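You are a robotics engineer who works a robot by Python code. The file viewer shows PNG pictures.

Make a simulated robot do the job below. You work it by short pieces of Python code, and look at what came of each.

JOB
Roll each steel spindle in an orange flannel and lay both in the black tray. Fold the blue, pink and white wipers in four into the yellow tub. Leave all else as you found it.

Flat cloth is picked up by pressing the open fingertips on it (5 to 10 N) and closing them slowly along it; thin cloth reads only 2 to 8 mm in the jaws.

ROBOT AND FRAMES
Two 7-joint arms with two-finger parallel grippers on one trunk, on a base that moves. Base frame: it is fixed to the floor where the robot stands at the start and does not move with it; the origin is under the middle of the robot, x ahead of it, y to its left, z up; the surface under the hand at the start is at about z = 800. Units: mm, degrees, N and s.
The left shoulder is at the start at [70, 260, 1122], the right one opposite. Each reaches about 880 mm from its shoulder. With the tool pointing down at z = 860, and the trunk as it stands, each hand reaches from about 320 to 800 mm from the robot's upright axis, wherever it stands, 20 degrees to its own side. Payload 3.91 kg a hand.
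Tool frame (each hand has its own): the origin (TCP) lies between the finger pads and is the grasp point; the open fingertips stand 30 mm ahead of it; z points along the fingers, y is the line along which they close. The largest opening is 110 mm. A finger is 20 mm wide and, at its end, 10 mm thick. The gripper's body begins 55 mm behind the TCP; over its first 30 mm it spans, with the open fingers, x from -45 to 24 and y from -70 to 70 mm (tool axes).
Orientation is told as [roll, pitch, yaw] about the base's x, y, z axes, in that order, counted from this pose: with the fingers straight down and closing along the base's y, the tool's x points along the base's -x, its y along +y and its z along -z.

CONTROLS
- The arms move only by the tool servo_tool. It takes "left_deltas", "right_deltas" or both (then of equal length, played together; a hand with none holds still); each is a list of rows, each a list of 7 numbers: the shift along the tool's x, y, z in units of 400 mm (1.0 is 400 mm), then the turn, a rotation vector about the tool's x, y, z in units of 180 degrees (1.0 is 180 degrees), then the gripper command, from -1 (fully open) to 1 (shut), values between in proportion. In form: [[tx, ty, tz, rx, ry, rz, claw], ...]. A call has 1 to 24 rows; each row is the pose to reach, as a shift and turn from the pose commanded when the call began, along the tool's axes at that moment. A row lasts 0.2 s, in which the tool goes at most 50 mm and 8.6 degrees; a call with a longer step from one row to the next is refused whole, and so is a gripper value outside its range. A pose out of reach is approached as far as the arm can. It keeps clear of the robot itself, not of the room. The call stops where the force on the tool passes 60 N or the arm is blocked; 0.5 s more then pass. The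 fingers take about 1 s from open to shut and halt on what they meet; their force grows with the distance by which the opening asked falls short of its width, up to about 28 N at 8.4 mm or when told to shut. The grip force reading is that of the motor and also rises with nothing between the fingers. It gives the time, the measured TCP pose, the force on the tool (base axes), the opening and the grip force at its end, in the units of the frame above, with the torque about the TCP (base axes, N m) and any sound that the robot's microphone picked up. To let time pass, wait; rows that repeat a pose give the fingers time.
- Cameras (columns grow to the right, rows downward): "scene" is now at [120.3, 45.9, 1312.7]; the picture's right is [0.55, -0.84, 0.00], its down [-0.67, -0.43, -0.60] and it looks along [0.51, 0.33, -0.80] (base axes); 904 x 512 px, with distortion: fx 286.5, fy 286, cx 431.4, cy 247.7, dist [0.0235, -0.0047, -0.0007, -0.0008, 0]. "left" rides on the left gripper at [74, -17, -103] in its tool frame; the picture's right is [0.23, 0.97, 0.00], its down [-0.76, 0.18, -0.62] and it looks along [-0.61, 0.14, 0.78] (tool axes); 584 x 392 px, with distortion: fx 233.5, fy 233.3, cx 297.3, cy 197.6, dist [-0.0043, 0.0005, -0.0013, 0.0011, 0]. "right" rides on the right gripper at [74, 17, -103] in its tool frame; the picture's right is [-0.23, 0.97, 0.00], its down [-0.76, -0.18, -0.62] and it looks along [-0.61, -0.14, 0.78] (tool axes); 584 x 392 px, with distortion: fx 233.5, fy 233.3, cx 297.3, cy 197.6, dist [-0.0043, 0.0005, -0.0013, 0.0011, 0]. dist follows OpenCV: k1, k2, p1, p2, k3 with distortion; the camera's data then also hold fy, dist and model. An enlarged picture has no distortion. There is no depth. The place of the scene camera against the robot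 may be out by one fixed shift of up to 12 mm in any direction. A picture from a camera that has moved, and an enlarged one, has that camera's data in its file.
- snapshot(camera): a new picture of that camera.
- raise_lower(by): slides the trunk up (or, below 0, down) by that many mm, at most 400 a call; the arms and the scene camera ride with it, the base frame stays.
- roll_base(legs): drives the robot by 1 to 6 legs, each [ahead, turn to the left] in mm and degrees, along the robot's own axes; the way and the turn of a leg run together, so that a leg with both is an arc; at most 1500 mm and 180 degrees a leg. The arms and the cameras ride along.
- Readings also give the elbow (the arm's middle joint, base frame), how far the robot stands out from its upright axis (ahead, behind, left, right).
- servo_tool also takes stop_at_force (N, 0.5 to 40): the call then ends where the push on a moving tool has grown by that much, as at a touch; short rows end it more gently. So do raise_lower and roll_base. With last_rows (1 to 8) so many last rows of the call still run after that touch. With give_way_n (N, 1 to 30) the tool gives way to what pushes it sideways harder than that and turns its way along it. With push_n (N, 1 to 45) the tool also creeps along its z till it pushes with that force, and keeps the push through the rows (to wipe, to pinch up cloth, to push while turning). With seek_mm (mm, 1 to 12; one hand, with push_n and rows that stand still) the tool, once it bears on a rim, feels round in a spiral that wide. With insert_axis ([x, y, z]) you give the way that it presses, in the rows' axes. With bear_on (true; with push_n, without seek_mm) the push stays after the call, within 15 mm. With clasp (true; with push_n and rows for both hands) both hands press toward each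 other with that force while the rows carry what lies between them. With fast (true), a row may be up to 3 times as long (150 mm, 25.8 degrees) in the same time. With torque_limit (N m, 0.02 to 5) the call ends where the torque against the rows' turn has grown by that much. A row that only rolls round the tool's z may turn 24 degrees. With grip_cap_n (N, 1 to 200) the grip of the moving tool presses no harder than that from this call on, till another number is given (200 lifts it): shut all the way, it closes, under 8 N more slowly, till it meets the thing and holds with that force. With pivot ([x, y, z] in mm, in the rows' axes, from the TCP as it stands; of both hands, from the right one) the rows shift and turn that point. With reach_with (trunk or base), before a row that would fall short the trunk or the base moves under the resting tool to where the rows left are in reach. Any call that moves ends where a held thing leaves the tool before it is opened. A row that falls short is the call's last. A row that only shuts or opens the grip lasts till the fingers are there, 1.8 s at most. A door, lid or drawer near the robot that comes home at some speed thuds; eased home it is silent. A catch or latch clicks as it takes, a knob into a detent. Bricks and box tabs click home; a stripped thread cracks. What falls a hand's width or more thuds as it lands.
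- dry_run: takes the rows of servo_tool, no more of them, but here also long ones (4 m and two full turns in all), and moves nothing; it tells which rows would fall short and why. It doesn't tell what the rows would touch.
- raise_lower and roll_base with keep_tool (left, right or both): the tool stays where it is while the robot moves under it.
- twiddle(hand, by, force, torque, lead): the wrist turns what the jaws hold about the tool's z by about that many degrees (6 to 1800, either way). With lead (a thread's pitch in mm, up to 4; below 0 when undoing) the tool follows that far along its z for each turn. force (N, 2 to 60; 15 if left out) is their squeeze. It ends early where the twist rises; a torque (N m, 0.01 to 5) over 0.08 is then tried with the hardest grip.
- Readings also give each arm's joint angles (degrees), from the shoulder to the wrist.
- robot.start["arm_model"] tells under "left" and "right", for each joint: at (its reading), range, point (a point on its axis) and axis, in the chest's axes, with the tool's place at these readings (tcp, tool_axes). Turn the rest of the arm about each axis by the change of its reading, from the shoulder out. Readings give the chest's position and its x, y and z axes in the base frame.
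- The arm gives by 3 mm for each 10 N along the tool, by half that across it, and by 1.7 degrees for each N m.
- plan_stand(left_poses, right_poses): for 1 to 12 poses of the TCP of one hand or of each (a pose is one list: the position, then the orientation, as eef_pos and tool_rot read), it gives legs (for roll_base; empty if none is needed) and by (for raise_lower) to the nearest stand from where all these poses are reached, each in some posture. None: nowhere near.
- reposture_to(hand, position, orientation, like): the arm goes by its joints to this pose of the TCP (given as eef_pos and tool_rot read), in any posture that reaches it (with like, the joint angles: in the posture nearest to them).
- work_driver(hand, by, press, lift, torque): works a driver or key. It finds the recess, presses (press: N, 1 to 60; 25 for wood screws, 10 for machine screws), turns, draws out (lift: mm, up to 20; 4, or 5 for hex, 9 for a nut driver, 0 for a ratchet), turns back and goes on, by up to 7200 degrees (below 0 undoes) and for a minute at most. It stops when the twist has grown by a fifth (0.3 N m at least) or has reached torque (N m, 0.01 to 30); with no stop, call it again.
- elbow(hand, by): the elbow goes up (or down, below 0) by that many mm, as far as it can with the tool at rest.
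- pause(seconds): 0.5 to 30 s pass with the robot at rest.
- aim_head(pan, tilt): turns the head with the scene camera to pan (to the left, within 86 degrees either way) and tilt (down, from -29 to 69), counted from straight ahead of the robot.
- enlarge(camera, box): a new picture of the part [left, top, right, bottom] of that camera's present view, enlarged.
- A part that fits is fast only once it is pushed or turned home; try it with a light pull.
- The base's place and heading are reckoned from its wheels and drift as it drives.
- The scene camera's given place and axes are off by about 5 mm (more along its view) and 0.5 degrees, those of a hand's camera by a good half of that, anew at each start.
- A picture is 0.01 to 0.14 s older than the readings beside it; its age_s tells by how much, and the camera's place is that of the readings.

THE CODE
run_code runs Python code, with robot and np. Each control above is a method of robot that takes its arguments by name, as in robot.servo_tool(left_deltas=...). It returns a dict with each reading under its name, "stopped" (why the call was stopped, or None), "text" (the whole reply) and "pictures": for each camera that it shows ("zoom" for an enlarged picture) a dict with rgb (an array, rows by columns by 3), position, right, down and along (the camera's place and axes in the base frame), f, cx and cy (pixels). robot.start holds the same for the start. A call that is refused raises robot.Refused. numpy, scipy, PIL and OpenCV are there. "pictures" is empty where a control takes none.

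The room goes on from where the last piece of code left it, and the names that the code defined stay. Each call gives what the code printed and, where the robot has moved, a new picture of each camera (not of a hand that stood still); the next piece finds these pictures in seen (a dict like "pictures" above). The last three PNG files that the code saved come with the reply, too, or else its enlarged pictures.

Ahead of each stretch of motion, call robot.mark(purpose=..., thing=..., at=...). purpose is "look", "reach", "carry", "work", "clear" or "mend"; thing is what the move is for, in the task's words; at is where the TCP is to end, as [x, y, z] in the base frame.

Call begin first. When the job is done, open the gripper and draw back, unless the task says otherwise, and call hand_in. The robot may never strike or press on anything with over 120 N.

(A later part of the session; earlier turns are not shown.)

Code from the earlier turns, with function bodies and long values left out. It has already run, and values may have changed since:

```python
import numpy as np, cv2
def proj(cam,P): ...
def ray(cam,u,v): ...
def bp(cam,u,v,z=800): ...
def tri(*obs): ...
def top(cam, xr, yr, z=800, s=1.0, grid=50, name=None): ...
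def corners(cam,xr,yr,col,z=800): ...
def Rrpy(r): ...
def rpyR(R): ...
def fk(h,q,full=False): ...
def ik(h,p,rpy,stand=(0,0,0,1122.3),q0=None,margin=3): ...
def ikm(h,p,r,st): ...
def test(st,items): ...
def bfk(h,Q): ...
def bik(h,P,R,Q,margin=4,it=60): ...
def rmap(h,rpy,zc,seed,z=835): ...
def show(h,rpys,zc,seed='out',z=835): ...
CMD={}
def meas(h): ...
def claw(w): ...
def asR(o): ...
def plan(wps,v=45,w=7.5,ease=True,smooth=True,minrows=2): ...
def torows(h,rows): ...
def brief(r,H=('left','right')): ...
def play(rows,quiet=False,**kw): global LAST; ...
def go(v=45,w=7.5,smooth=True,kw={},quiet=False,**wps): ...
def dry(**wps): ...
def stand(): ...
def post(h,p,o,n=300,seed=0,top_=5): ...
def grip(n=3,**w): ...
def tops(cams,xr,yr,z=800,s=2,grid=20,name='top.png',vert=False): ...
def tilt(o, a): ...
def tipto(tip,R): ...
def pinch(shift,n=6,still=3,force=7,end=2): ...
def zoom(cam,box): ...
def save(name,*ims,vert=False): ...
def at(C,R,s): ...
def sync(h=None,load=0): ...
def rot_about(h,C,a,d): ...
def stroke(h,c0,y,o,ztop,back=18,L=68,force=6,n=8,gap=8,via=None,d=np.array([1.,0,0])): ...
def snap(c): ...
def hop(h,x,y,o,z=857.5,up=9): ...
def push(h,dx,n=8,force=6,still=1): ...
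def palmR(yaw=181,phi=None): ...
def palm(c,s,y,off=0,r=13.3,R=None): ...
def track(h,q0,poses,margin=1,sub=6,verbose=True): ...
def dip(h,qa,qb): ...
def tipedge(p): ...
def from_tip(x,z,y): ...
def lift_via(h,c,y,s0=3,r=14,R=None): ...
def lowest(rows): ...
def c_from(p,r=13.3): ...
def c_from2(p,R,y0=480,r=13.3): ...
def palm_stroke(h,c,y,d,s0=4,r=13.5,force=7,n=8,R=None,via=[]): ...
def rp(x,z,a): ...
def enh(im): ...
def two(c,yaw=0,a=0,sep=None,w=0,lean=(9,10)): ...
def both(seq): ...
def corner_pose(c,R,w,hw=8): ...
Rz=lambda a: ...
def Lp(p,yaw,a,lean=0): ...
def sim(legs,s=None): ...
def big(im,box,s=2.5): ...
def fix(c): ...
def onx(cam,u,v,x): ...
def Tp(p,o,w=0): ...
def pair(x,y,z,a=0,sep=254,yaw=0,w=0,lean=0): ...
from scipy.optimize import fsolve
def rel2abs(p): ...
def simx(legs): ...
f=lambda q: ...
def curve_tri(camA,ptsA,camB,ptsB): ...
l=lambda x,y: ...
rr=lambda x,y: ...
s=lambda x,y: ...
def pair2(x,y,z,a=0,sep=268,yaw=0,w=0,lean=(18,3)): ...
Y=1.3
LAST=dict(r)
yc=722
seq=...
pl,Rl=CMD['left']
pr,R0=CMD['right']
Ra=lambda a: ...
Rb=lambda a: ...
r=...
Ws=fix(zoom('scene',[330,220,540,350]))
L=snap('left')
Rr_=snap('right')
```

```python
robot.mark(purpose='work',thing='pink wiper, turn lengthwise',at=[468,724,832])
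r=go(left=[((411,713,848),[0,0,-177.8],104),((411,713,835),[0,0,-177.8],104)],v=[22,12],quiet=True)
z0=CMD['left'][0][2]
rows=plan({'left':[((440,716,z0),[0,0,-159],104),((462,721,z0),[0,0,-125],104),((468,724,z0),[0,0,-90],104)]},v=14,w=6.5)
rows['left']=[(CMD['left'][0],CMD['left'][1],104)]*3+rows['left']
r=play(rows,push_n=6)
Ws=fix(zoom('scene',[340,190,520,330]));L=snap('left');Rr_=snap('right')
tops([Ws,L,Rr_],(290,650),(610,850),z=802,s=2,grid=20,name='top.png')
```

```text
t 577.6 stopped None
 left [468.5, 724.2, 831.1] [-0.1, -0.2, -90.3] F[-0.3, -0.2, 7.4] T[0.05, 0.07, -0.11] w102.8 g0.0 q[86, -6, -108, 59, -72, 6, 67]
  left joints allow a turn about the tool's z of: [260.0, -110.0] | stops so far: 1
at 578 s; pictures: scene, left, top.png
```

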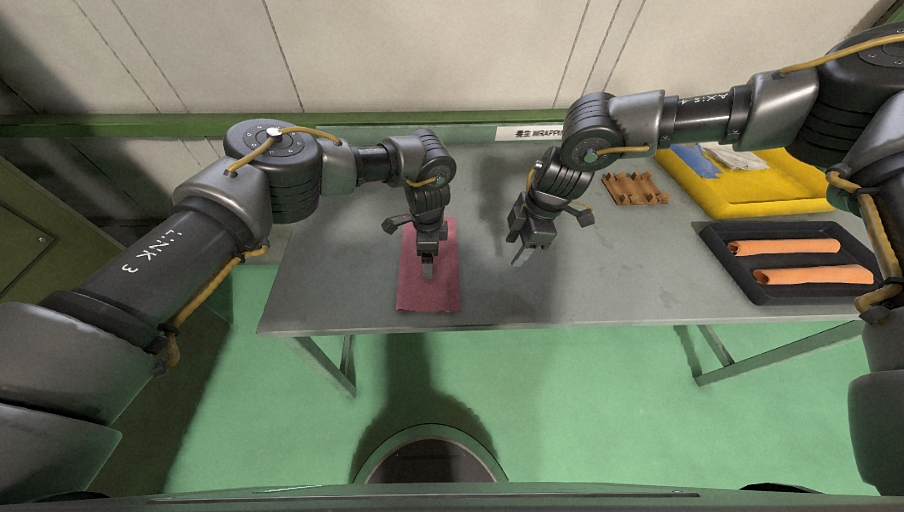

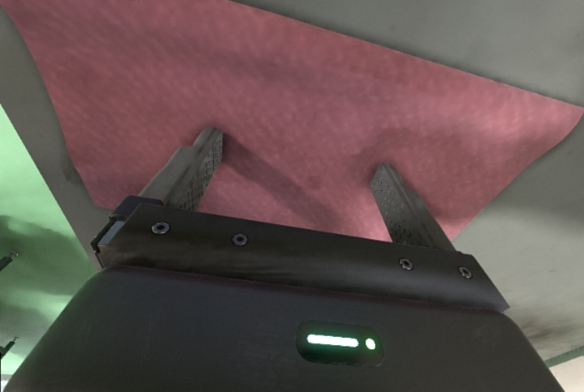

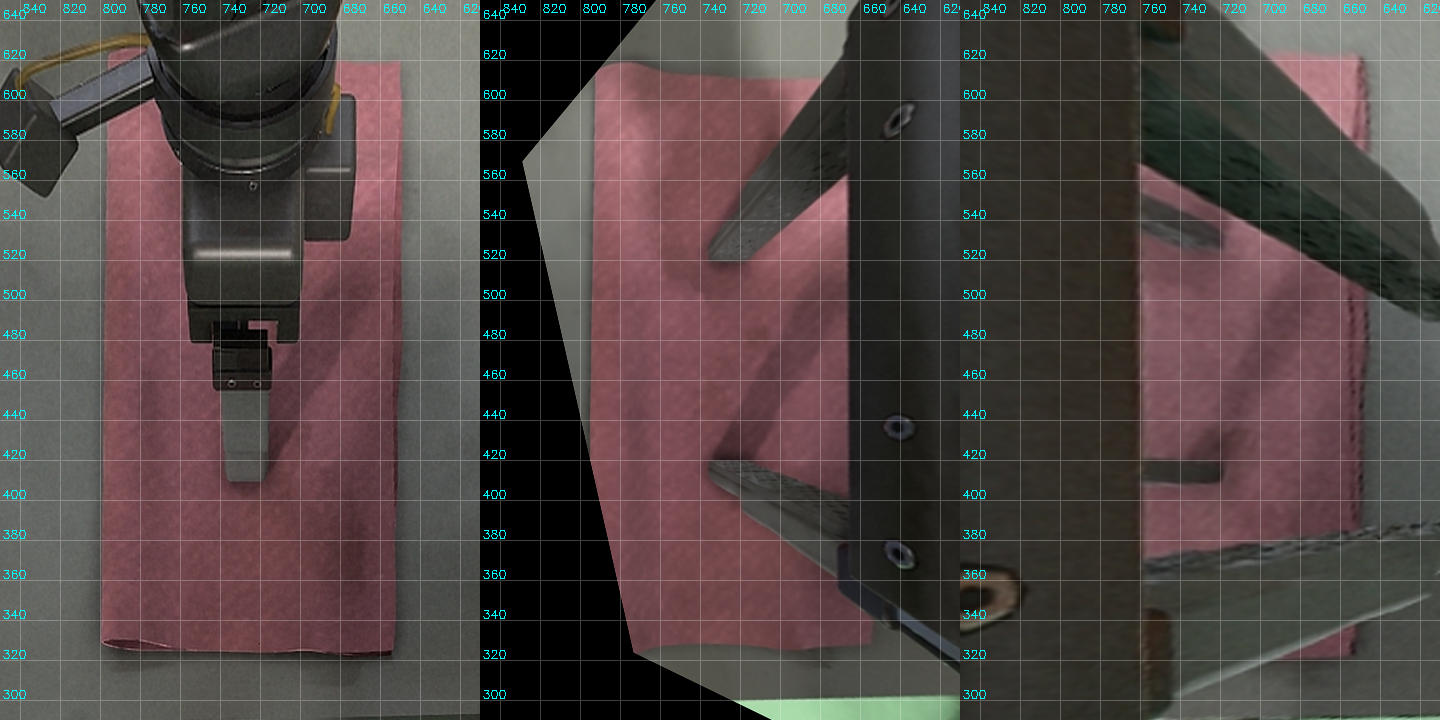

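```python
pL=[0,-9,-90.6];pR=[0,-10,89.4];RL=asR(pL);RR=asR(pR)
tL=np.array([471,781,802.]);tR=np.array([470,673,802.]);W=56
wl=[((468,726,846),[0,-1,-90],100),(tipto(tL+[0,-6,28],RL),pL,W+8),(tipto(tL+[0,0,20],RL),pL,W),(tipto(tL+[0,0,3],RL),pL,W)]
wr=[((432,538,910),pR,W),(tipto(tR+[-12,-50,52],RR),pR,W),(tipto(tR+[0,-2,24],RR),pR,W),(tipto(tR+[0,0,3],RR),pR,W)]
dry(left=wl,right=wr)
robot.mark(purpose='reach',thing='pink wiper, middle fold line',at=list(tipto(tL,RL)))
r=go(left=wl,right=wr,v=[18,35,30,12],quiet=True)
robot.mark(purpose='work',thing='pink wiper, second fold',at=list(tipto(tL,RL)))
r=pinch({'left':[0,0,0],'right':[0,0,0]},n=9,force=9,end=3)
r=play({h:[(CMD[h][0]+[0,0,z],CMD[h][1],0) for z in (1.2,2.4,3.2,3.2,3.2,3.2)] for h in ('left','right')})
Ws=fix(zoom('scene',[360,200,500,325]));L=snap('left');Rr_=snap('right')
tops([Ws,L,Rr_],(290,650),(610,850),z=802,s=2,grid=20,name='top.png')
Za=zoom('right',[230,110,350,200]);Zb=zoom('left',[245,110,365,200]);save('z.png',enh(Za['rgb']),enh(Zb['rgb']))
```

```text
every row is in reach
t 589.8 stopped None
 left [470.0, 784.1, 831.8] [0.3, -8.8, -90.1] F[-0.1, 0.3, 9.5] T[0.05, 0.07, -0.02] w7.6 g3.8 q[85, 9, -105, 74, -65, 3, 66]
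 right [469.0, 668.4, 834.8] [0.0, -9.8, 89.4] F[0.0, -1.2, 9.2] T[0.01, 0.02, 0.01] w7.6 g22.4 q[91, 7, -118, 76, -54, 10, 73]
  left joints allow a turn about the tool's z of: [260.0, -110.0] | right joints allow a turn about the tool's z of: [110.0, -260.0] | stops so far: 1
t 591.1 stopped None
 left [470.1, 784.3, 832.1] [0.3, -8.8, -90.1] F[0.2, -0.5, 1.9] T[0.01, 0.0, 0.0] w3.8 g24.5 q[85, 9, -105, 75, -65, 3, 66]
 right [469.4, 668.2, 836.4] [0.1, -9.8, 89.4] F[-0.5, -1.2, 5.4] T[0.05, 0.01, 0.01] w6.8 g19.5 q[91, 7, -118, 77, -54, 10, 73]
  left joints allow a turn about the tool's z of: [260.0, -110.0] | right joints allow a turn about the tool's z of: [110.0, -260.0] | stops so far: 1
at 591 s; pictures: scene, right, left, top.png, z.png
```

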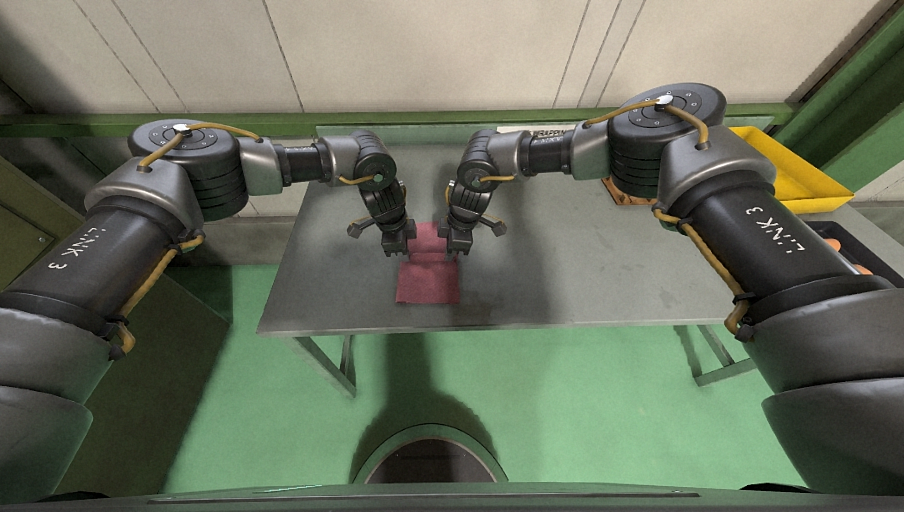

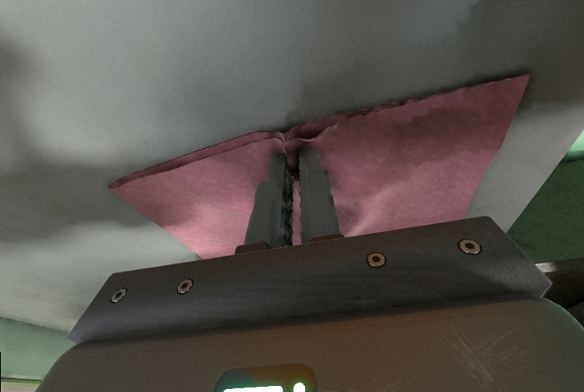

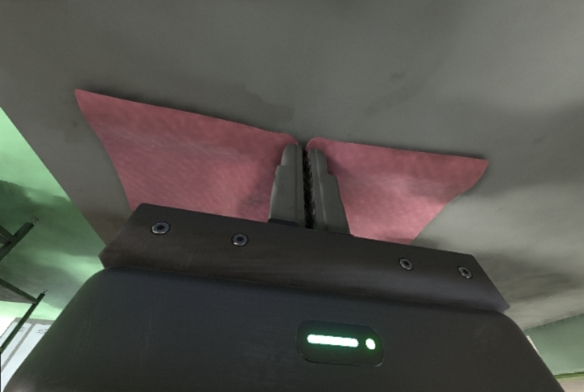

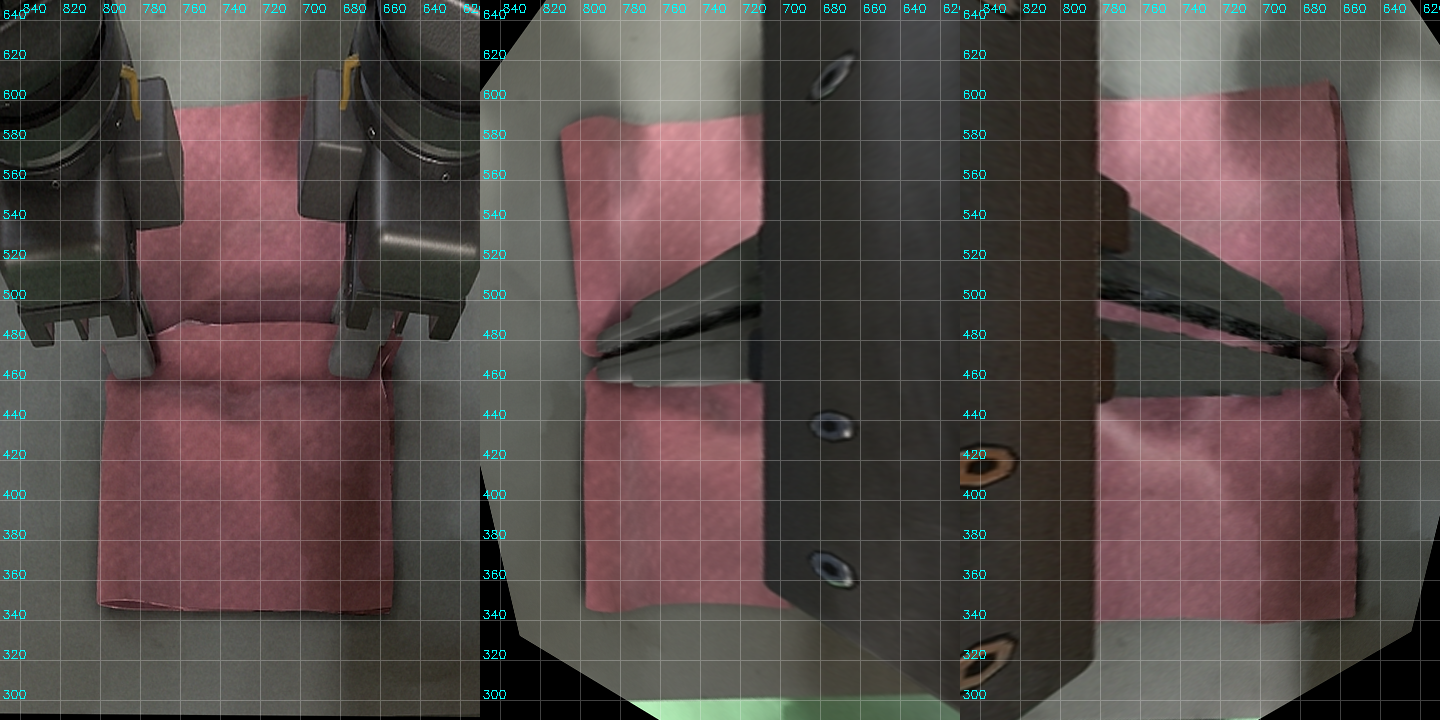

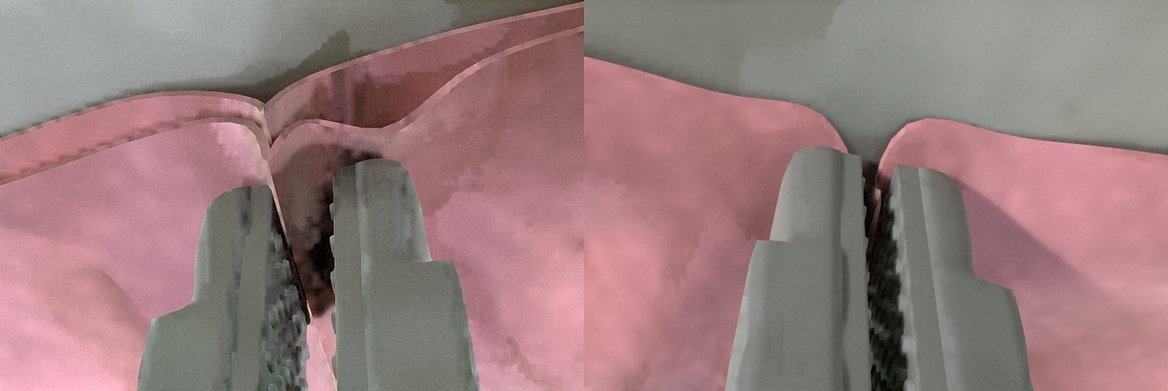

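```python
r=play({'right':[(CMD['right'][0]+[0,0,z],CMD['right'][1],0) for z in (1.2,2.4,3,3,3,3)]})
Za=zoom('right',[230,110,350,200]);save('z.png',enh(Za['rgb']))
```

```text
t 592.4 stopped None
 right [469.2, 668.2, 838.1] [0.1, -9.8, 89.4] F[-0.7, -0.6, 3.8] T[0.0, -0.01, 0.0] w6.3 g18.7 q[92, 7, -118, 77, -54, 10, 73]
  right joints allow a turn about the tool's z of: [110.0, -260.0] | stops so far: 1
at 592 s; pictures: scene, z.png
```

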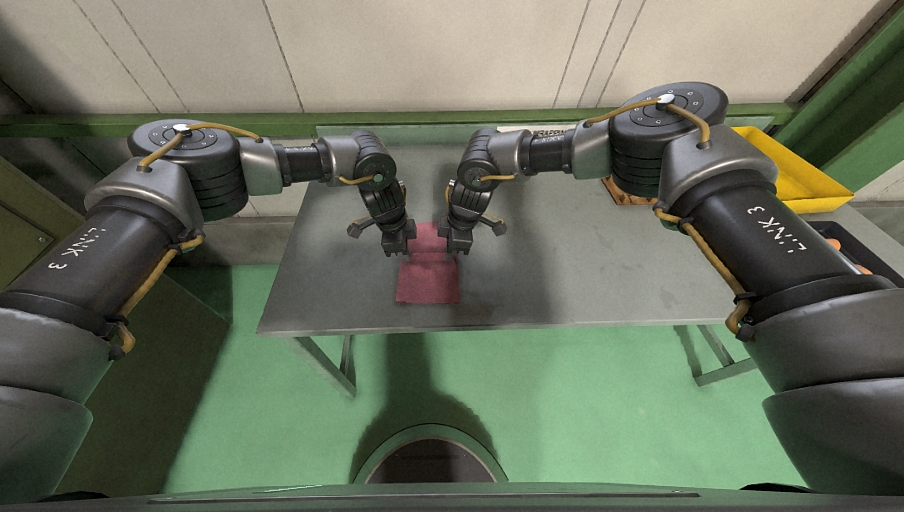

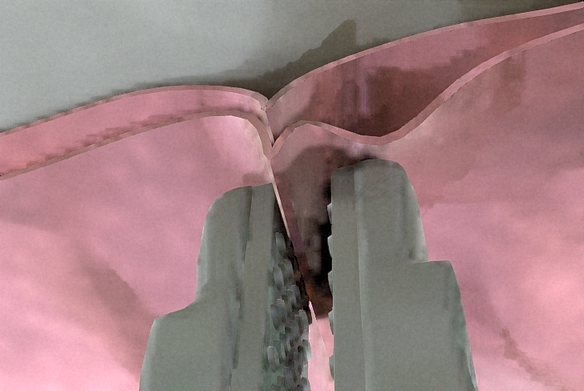

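```python
pl,Rl=CMD['left'];pr,R0=CMD['right'];zt=853
r=go(left=[(np.r_[pl[:2],zt],None,0)],right=[(np.r_[pr[:2],zt],None,0)],v=3)
Za=zoom('right',[200,80,380,200]);save('z.png',enh(Za['rgb']))
```

```text
t 594.3 stopped None
 left [470.6, 784.6, 851.7] [0.2, -8.8, -90.1] F[0.1, -0.3, -0.4] T[0.01, 0.02, 0.0] w3.8 g24.3 q[87, 10, -104, 76, -67, 4, 67]
 right [469.7, 668.2, 851.4] [0.1, -9.8, 89.4] F[0.3, 0.0, -0.1] T[0.01, 0.03, -0.01] w4.0 g27.8 q[93, 7, -117, 78, -55, 11, 74]
  left joints allow a turn about the tool's z of: [260.0, -110.0] | right joints allow a turn about the tool's z of: [110.0, -260.0] | stops so far: 1
at 594 s; pictures: scene, right, left, z.png
```

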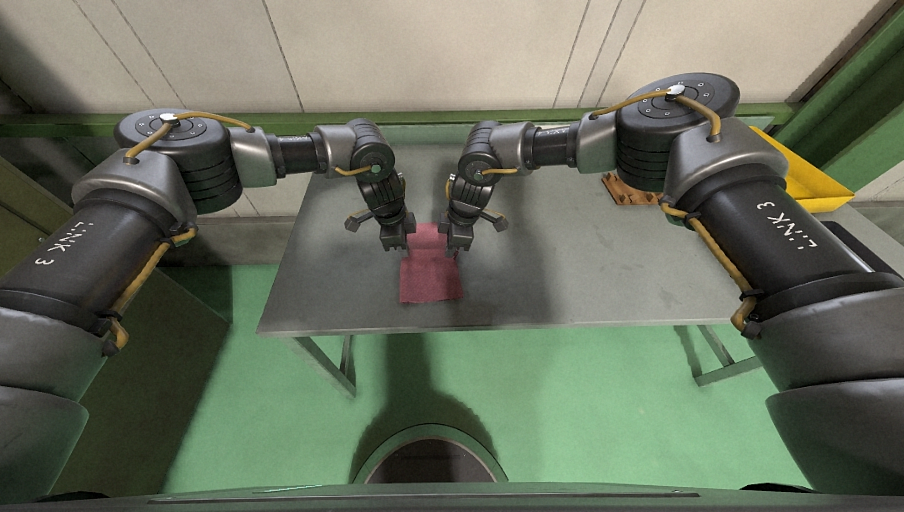

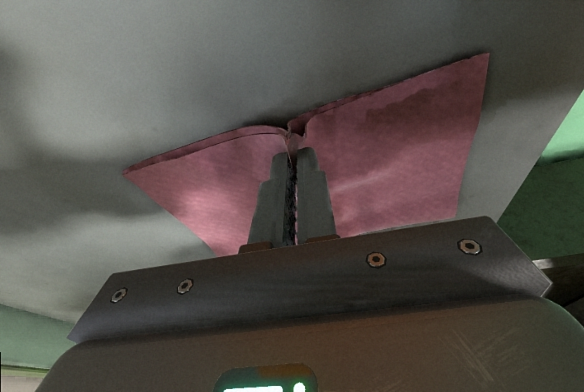

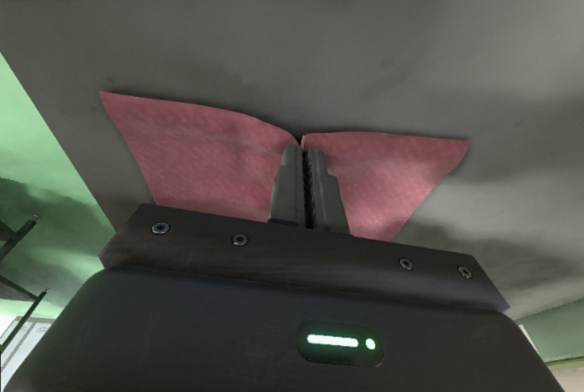

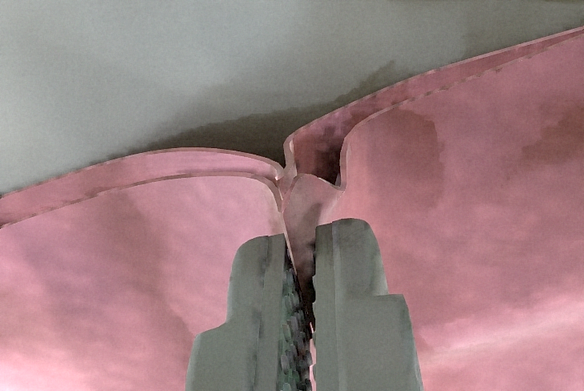

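```python
pl,Rl=CMD['left'];pr,R0=CMD['right']
SEP=np.linalg.norm((pl+30*Rl[:,2])-(pr+30*R0[:,2]));print(SEP)
r=go(left=[(pl+[0,0,90],None,0),(pl+[-25,0,165],None,0)],right=[(pr+[0,0,90],None,0),(pr+[-25,0,165],None,0)],v=[20,28])
Ws=zoom('scene',[350,160,530,300]);save('z1.png',enh(Ws['rgb']))
Zt=fix(zoom('scene',[640,125,870,235]))
tops([Zt],(550,1050),(-460,20),z=860,s=1.4,grid=20,name='top.png')
```

```text
105.33197950427277
t 596.6 stopped None
 left [446.6, 784.5, 1016.1] [0.2, -8.8, -90.1] F[-0.3, -0.5, -0.4] T[-0.01, -0.05, 0.01] w3.8 g24.3 q[108, 12, -106, 91, -68, 19, 81]
 right [445.3, 667.4, 1016.6] [0.1, -9.9, 89.4] F[-0.1, 0.2, -0.3] T[0.03, -0.02, -0.03] w4.0 g27.4 q[110, 12, -108, 91, -66, 20, 83]
  left joints allow a turn about the tool's z of: [270.0, -90.0] | right joints allow a turn about the tool's z of: [90.0, -270.0] | stops so far: 1
at 597 s; pictures: scene, right, left, z1.png, top.png
```

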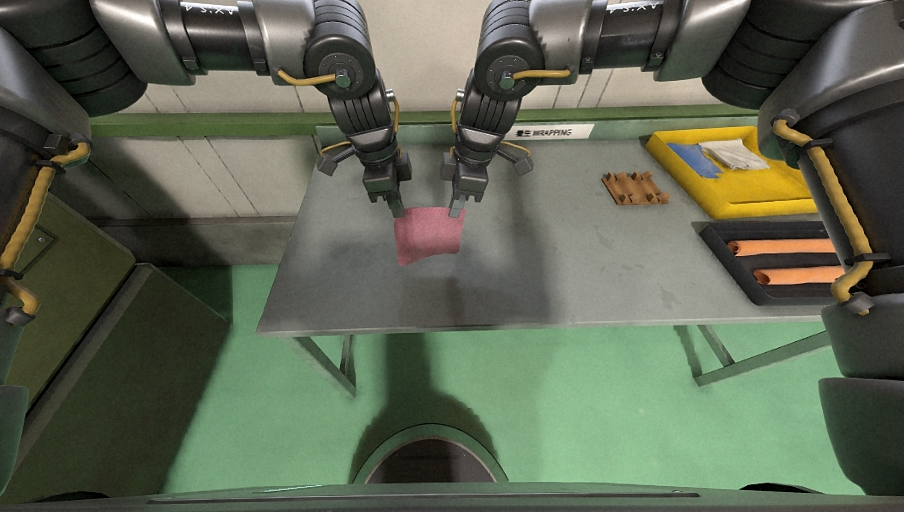

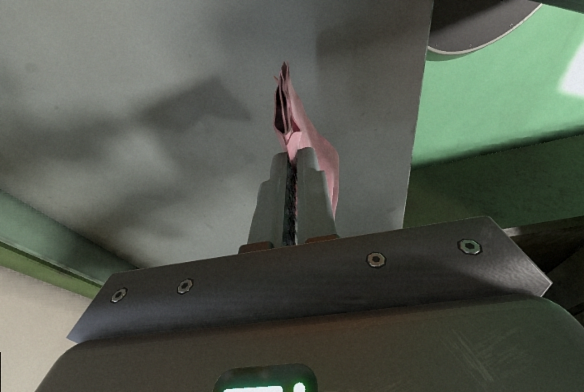

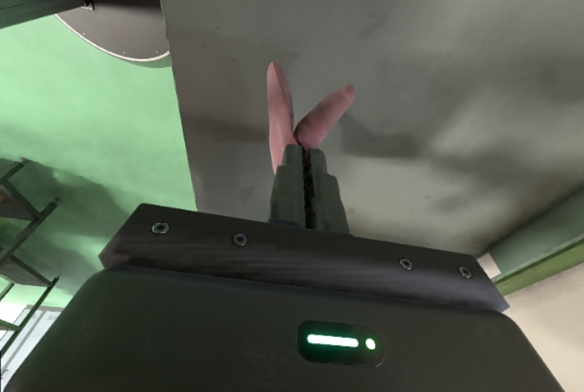

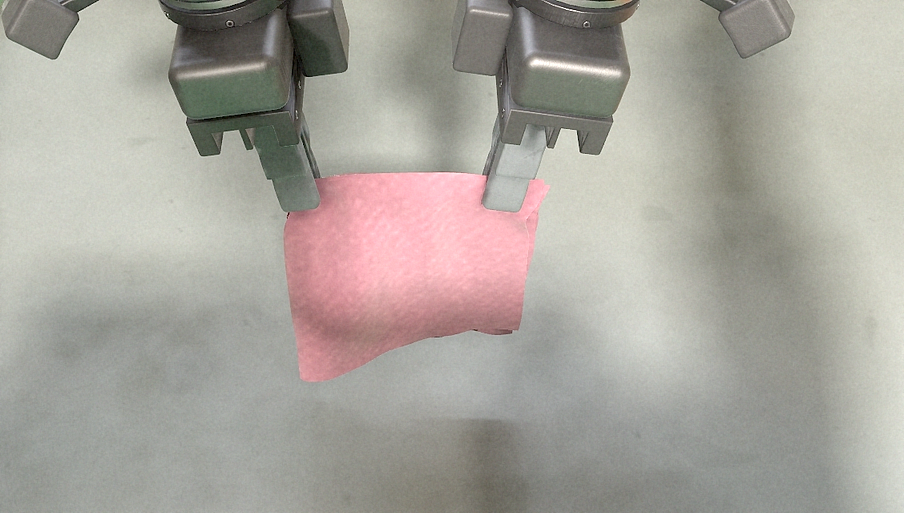

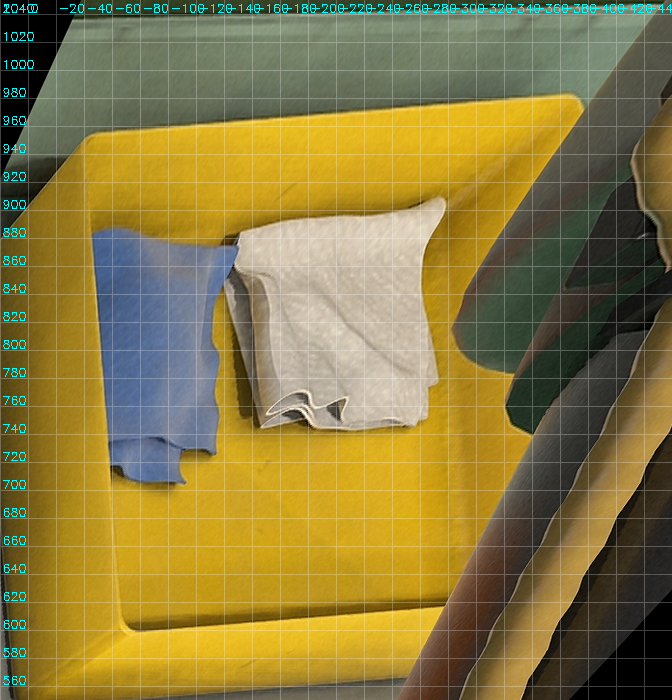

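```python
st=np.array([220,-150,0.]);H=-11
NL=np.array([597,-68,0.]);u=Rz(4.5)@[1,0,0];v=Rz(4.5)@[0,1,0]
pts=[(-78,1008,10),(-64,966,10),(-30,950,10),(10,935,10),(55,912,10),(105,885,12),(135,862,12),(158,826,12)]
seq=[]
for uu,z,a in pts:
    p=Rz(-H)@(NL+u*uu-v*245-st);p[2]=z;seq.append(two(rel2abs(p),4.5-H+LAST['robot x, y, heading'][2],a));print(np.round(p),end=' ')
print();dry(**both(seq))
h0=LAST['robot x, y, heading'][2]
f=lambda q:[[120,q[0]],[q[1],0],[85,H-h0-q[0]]]
q=fsolve(lambda q:simx(f(q))[:2]-st[:2],[-72,650]);legs=[[round(float(a),1),round(float(b_),1)] for a,b_ in f(q)];print(legs,sim(legs))
```

```text
[ 345. -105. 1008.] [ 358. -101.  966.] [391. -92. 950.] [430. -81. 935.] [473. -69. 912.] [521. -56. 885.] [550. -48. 862.] [572. -41. 826.] 
every row is in reach
[[120.0, -76.6], [769.9, 0.0], [85.0, 65.8]] [(-14, 655, np.float64(-76.8)), (161, -94, np.float64(-76.8)), (219, -150, np.float64(-11.0))]
at 598 s; pictures: scene
```

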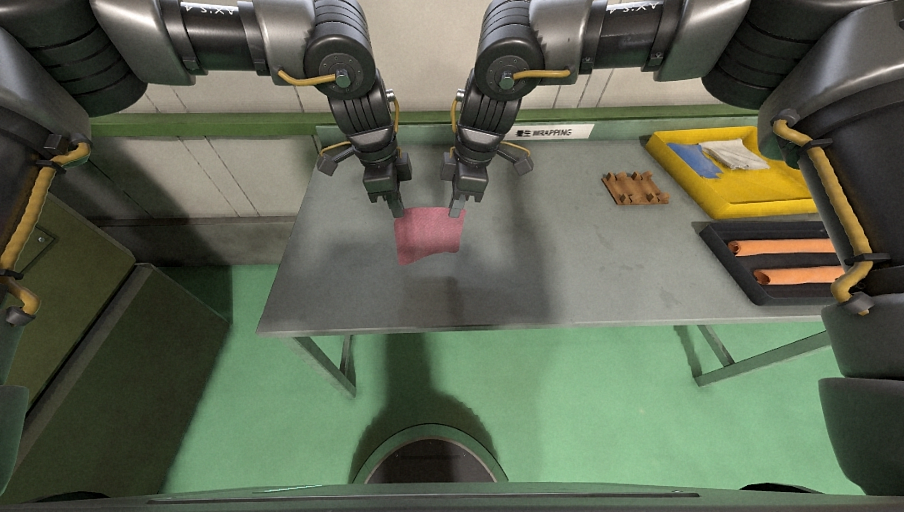

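```python
st=np.array([200,-150,0.])
q=fsolve(lambda q:simx(f(q))[:2]-st[:2],[-72,650]);legs=[[round(float(a),1),round(float(b_),1)] for a,b_ in f(q)]
p=Rz(-H)@(NL+u*(-72)-v*245-st);p[2]=1008
robot.mark(purpose='carry',thing='pink wiper to the yellow tub',at=[548,-318,1038])
r=go(**both([two(rel2abs(p),4.5-H+h0,10)]),v=30,quiet=True)
r=robot.roll_base(legs=legs);LAST=dict(r);sync();brief(r);print(r['robot x, y, heading'],r['stands out'])
r=robot.pause(seconds=1.0);LAST=dict(r)
S=fix(snap('scene'));L=snap('left');Rr_=snap('right')
tops([S,L,Rr_],(480,1000),(-480,-20),z=860,s=1.3,grid=20,name='top.png')
```

```text
t 610.8 stopped None
 left [528.2, -280.7, 1036.8] [-10.2, -8.8, -84.5] F[-0.1, -0.4, -0.6] T[-0.01, 0.0, -0.06] w3.6 g23.3 q[106, 3, -90, 116, -70, 17, 134]
 right [535.8, -399.1, 1034.8] [10.2, -10.1, 92.8] F[0.0, 0.0, -0.6] T[0.03, 0.03, -0.04] w4.0 g27.7 q[114, 30, -104, 126, -67, 27, 84]
  stops so far: 1
[185.7, -170.7, -11.2] [510.0, 280.0, 320.0, 490.0]
at 612 s; pictures: scene, right, left, top.png
```

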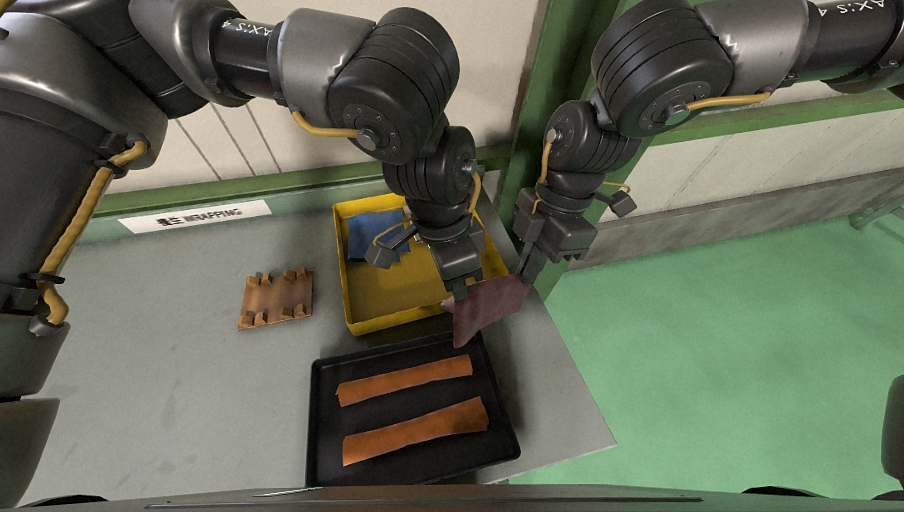

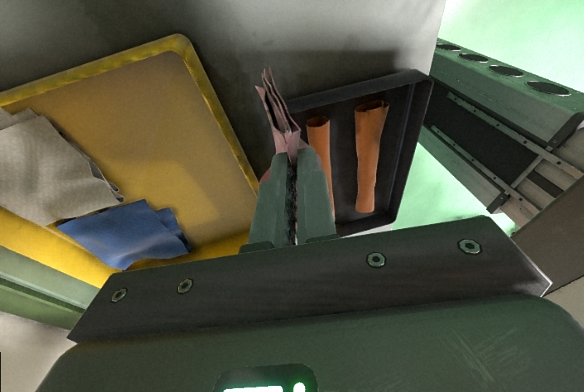

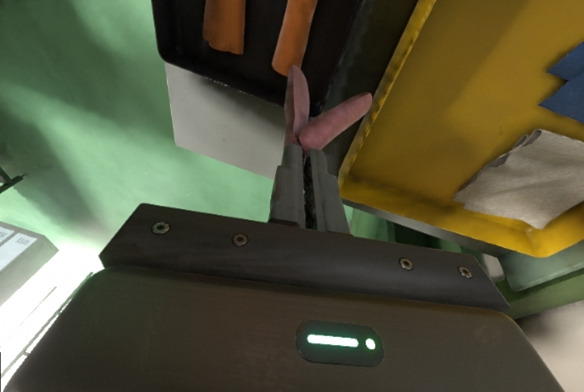

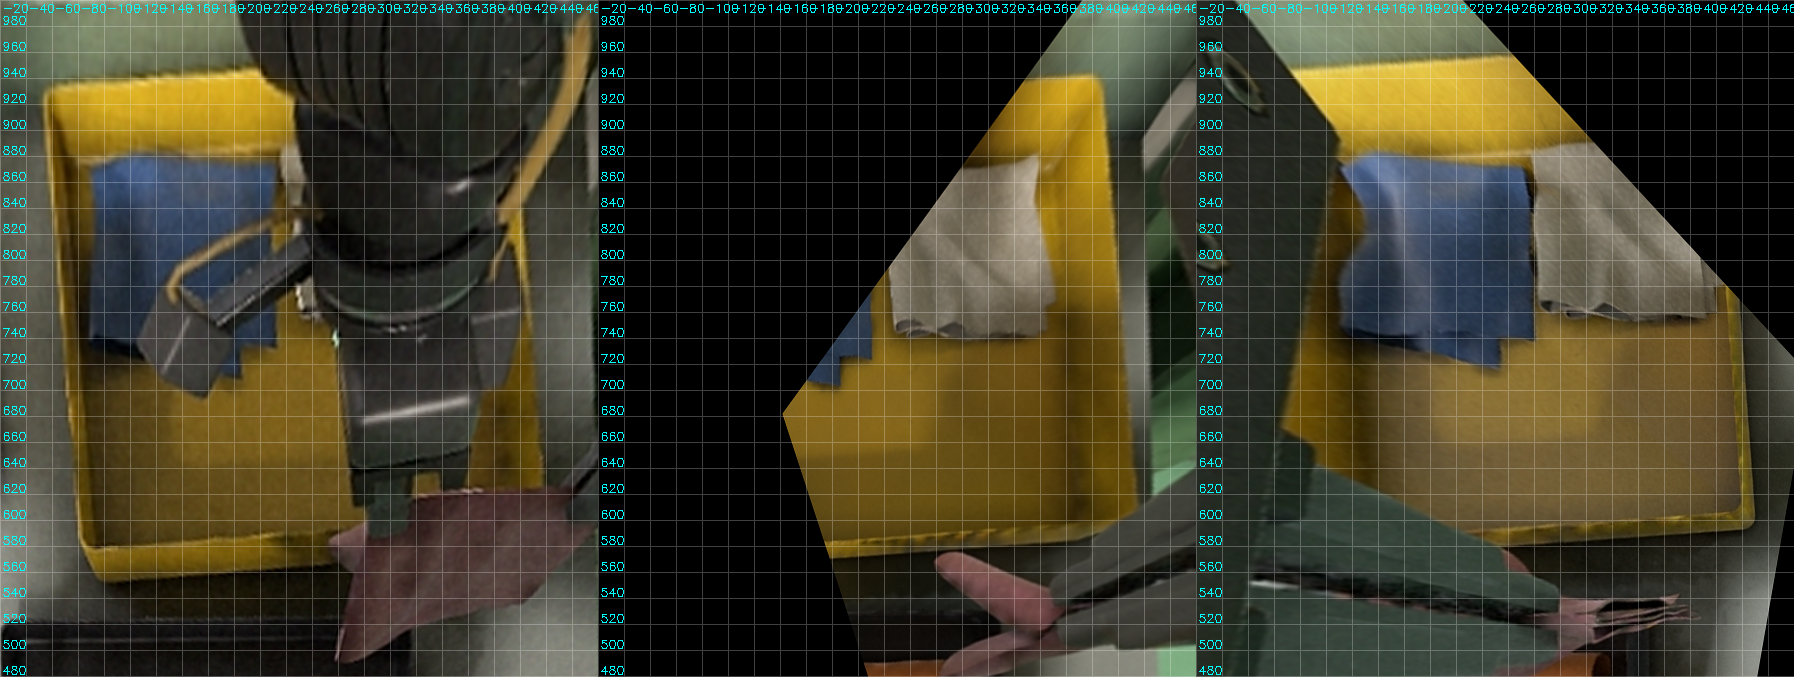

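```python
NL=np.array([577,-82,0.]);Y=4.6;u=Rz(Y)@[1,0,0];v=Rz(Y)@[0,1,0]
pts=[(-56,968,10),(-30,951,10),(10,935,10),(55,912,10),(105,885,12),(135,864,12),(150,842,12),(158,826,12)]
seq=[two(NL+u*uu-v*250+[0,0,z],Y,a) for uu,z,a in pts]
dry(**both(seq))
robot.mark(purpose='carry',thing='pink wiper into the yellow tub',at=[760,-318,855])
r=go(**both(seq),v=[18,18,20,20,20,16,14,12])
Z1=fix(zoom('scene',[325,175,545,345]));save('z1.png',enh(Z1['rgb']))
```

```text
every row is in reach
t 617.0 stopped None
 left [756.2, -260.5, 854.4] [-12.1, -8.8, -83.8] F[0.2, 0.2, -0.3] T[-0.05, 0.03, -0.05] w3.6 g23.5 q[90, 0, -114, 61, -62, 25, 82]
 right [765.2, -375.5, 854.6] [11.8, -9.8, 92.5] F[0.2, 0.2, 0.3] T[-0.04, 0.02, -0.03] w4.0 g27.7 q[92, -5, -131, 45, -62, 44, 40]
  left joints allow a turn about the tool's z of: [280.0, -100.0] | right joints allow a turn about the tool's z of: [160.0, -230.0] | stops so far: 1
at 617 s; pictures: scene, right, left, z1.png
```

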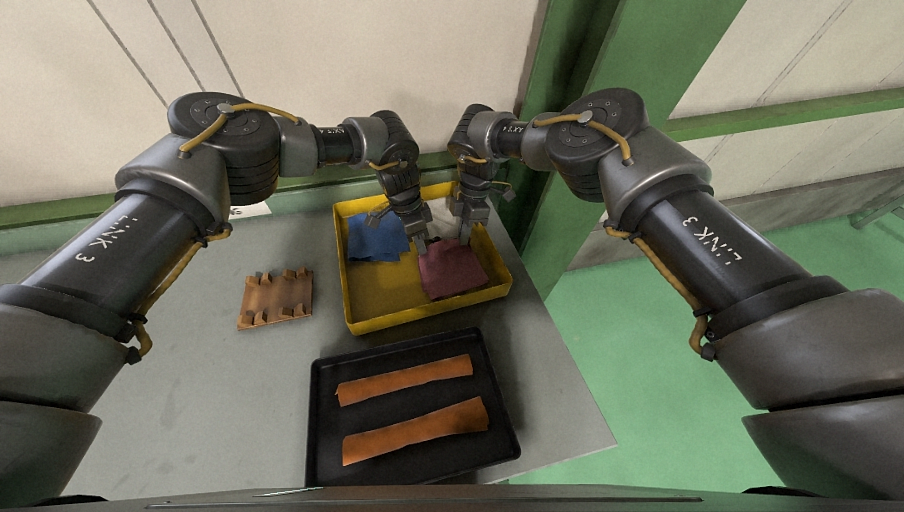

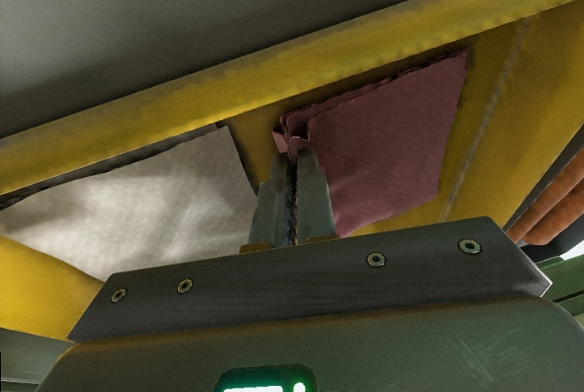

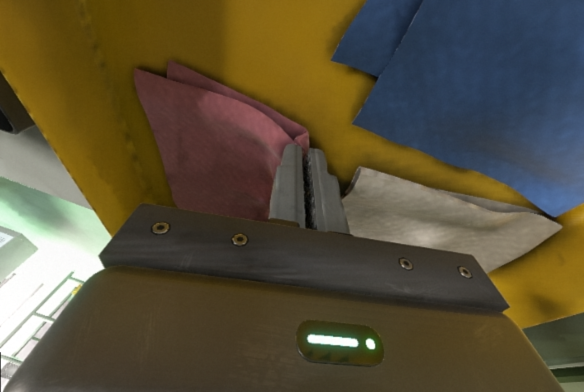

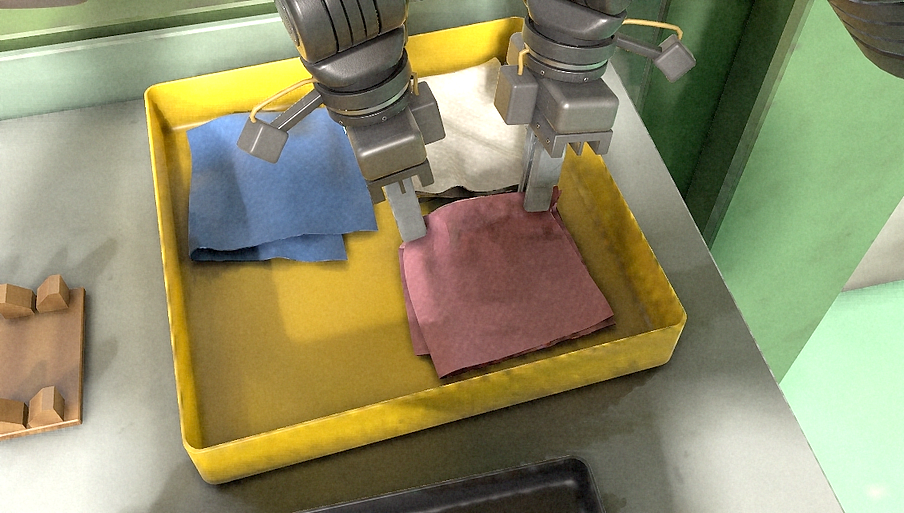

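```python
robot.mark(purpose='clear',thing='pink wiper',at=[630,-40,1050])
d={}
for h in ('left','right'):
    p,R=CMD[h];d[h]=[(p+u*1+[0,0,-2],R,8),(p+u*4+[0,0,-2],R,18),(p+u*11+[0,0,0],R,20),(p+u*18+[0,0,45],R,24)]
r=go(**d,v=[5,5,6,18],quiet=True)
hh=LAST['robot x, y, heading'][2]
Rl2=Rz(hh)@tilt([0,-20,-90],-5);Rr2=Rz(hh)@tilt([0,-20,90],-5)
pl=CMD['left'][0];pr=CMD['right'][0]
r=go(left=[(pl+[-15,20,50],None,40),(rel2abs([400,235,1050]),Rl2,80)],right=[(pr+[-20,-10,50],None,40),(rel2abs([400,-235,1050]),Rr2,80)],v=[30,45])
Z1=fix(zoom('scene',[325,175,525,345]));save('z1.png',enh(Z1['rgb']))
tops([Z1],(560,970),(-460,-40),z=807,s=2.0,grid=20,name='top.png')
```

```text
t 622.7 stopped None
 left [623.9, -17.3, 1049.1] [5.2, -19.8, -103.0] F[-0.5, -0.2, -0.4] T[0.0, -0.07, 0.0] w80.2 g0.0 q[114, 54, -100, 137, -66, 14, 87]
 right [532.1, -478.3, 1050.8] [-5.4, -19.8, 80.6] F[0.0, -0.3, 0.1] T[0.02, 0.0, 0.01] w80.2 g0.0 q[114, 54, -99, 137, -66, 14, 87]
  left joints allow a turn about the tool's z of: [260.0, -80.0] | right joints allow a turn about the tool's z of: [80.0, -260.0] | stops so far: 1
at 623 s; pictures: scene, right, left, z1.png, top.png
```

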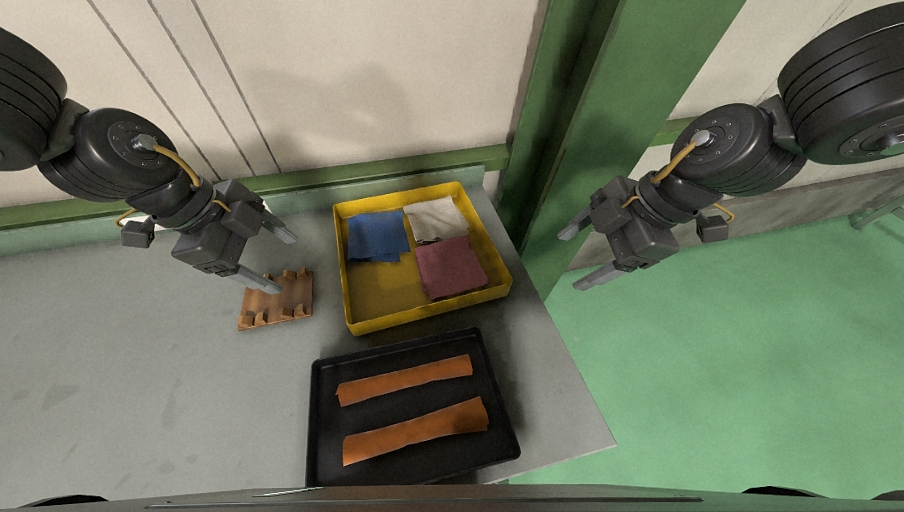

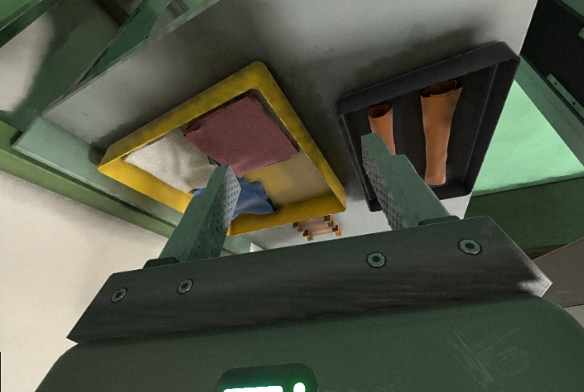

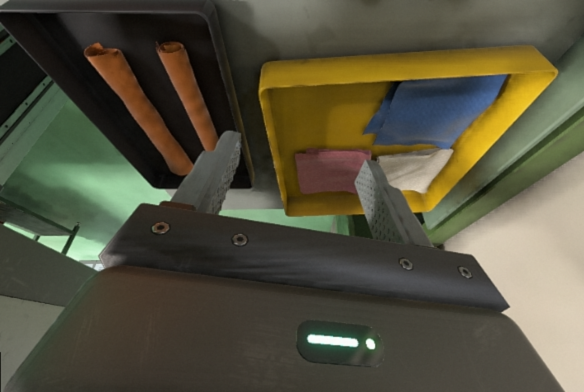

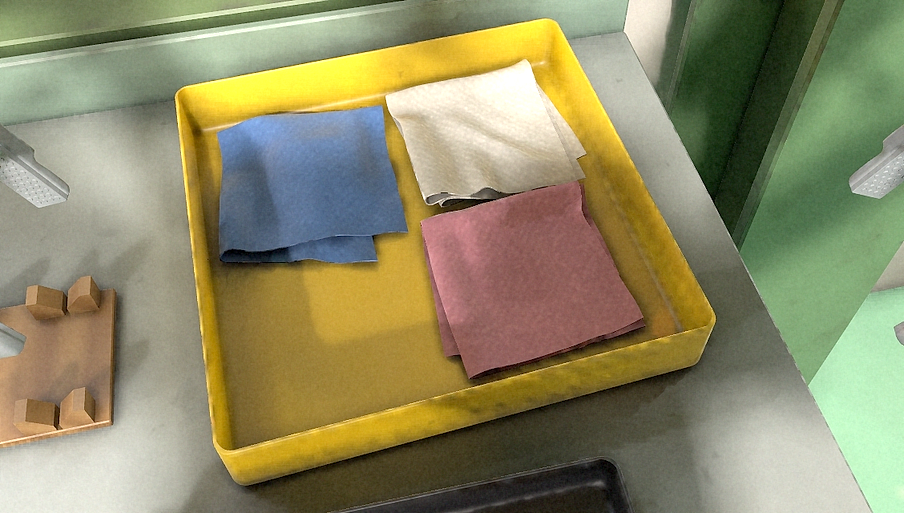

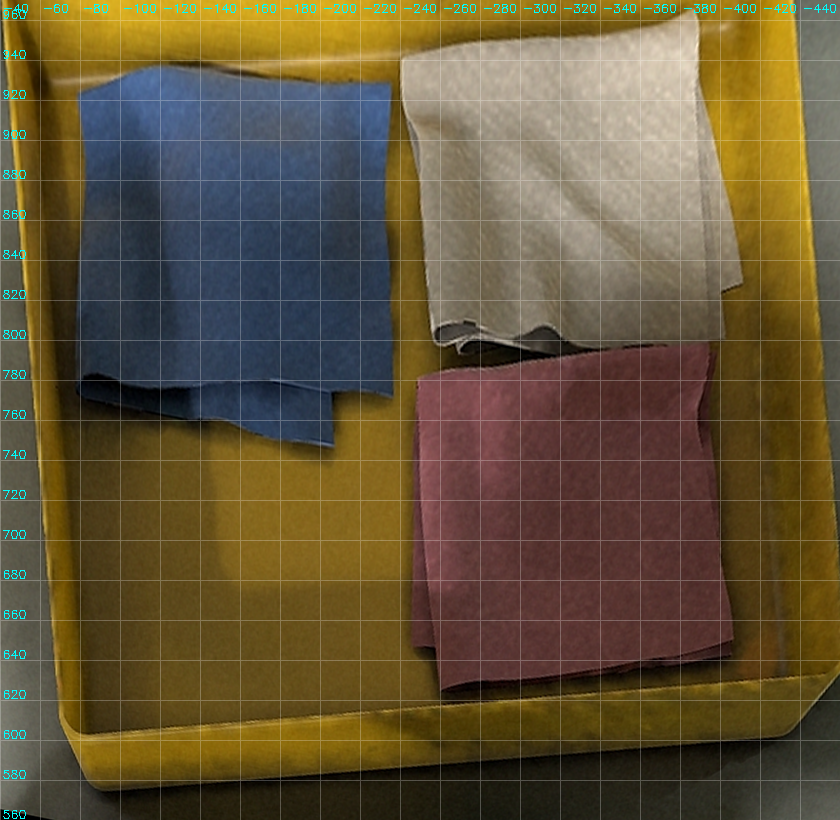

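```python
Za=zoom('left',[350,65,520,165]);Zb=zoom('right',[180,160,290,235])
save('z.png',big(Za,[0,0,584,391],1.5),big(Zb,[0,0,584,391],1.5))
Zc=zoom('scene',[338,200,428,275]);save('z1.png',big(Zc,[100,0,800,512],1.6))
Zd=zoom('scene',[300,320,530,490]);save('z2.png',enh(Zd['rgb']))
```

```text
at 623 s; pictures: z.png, z1.png, z2.png
```

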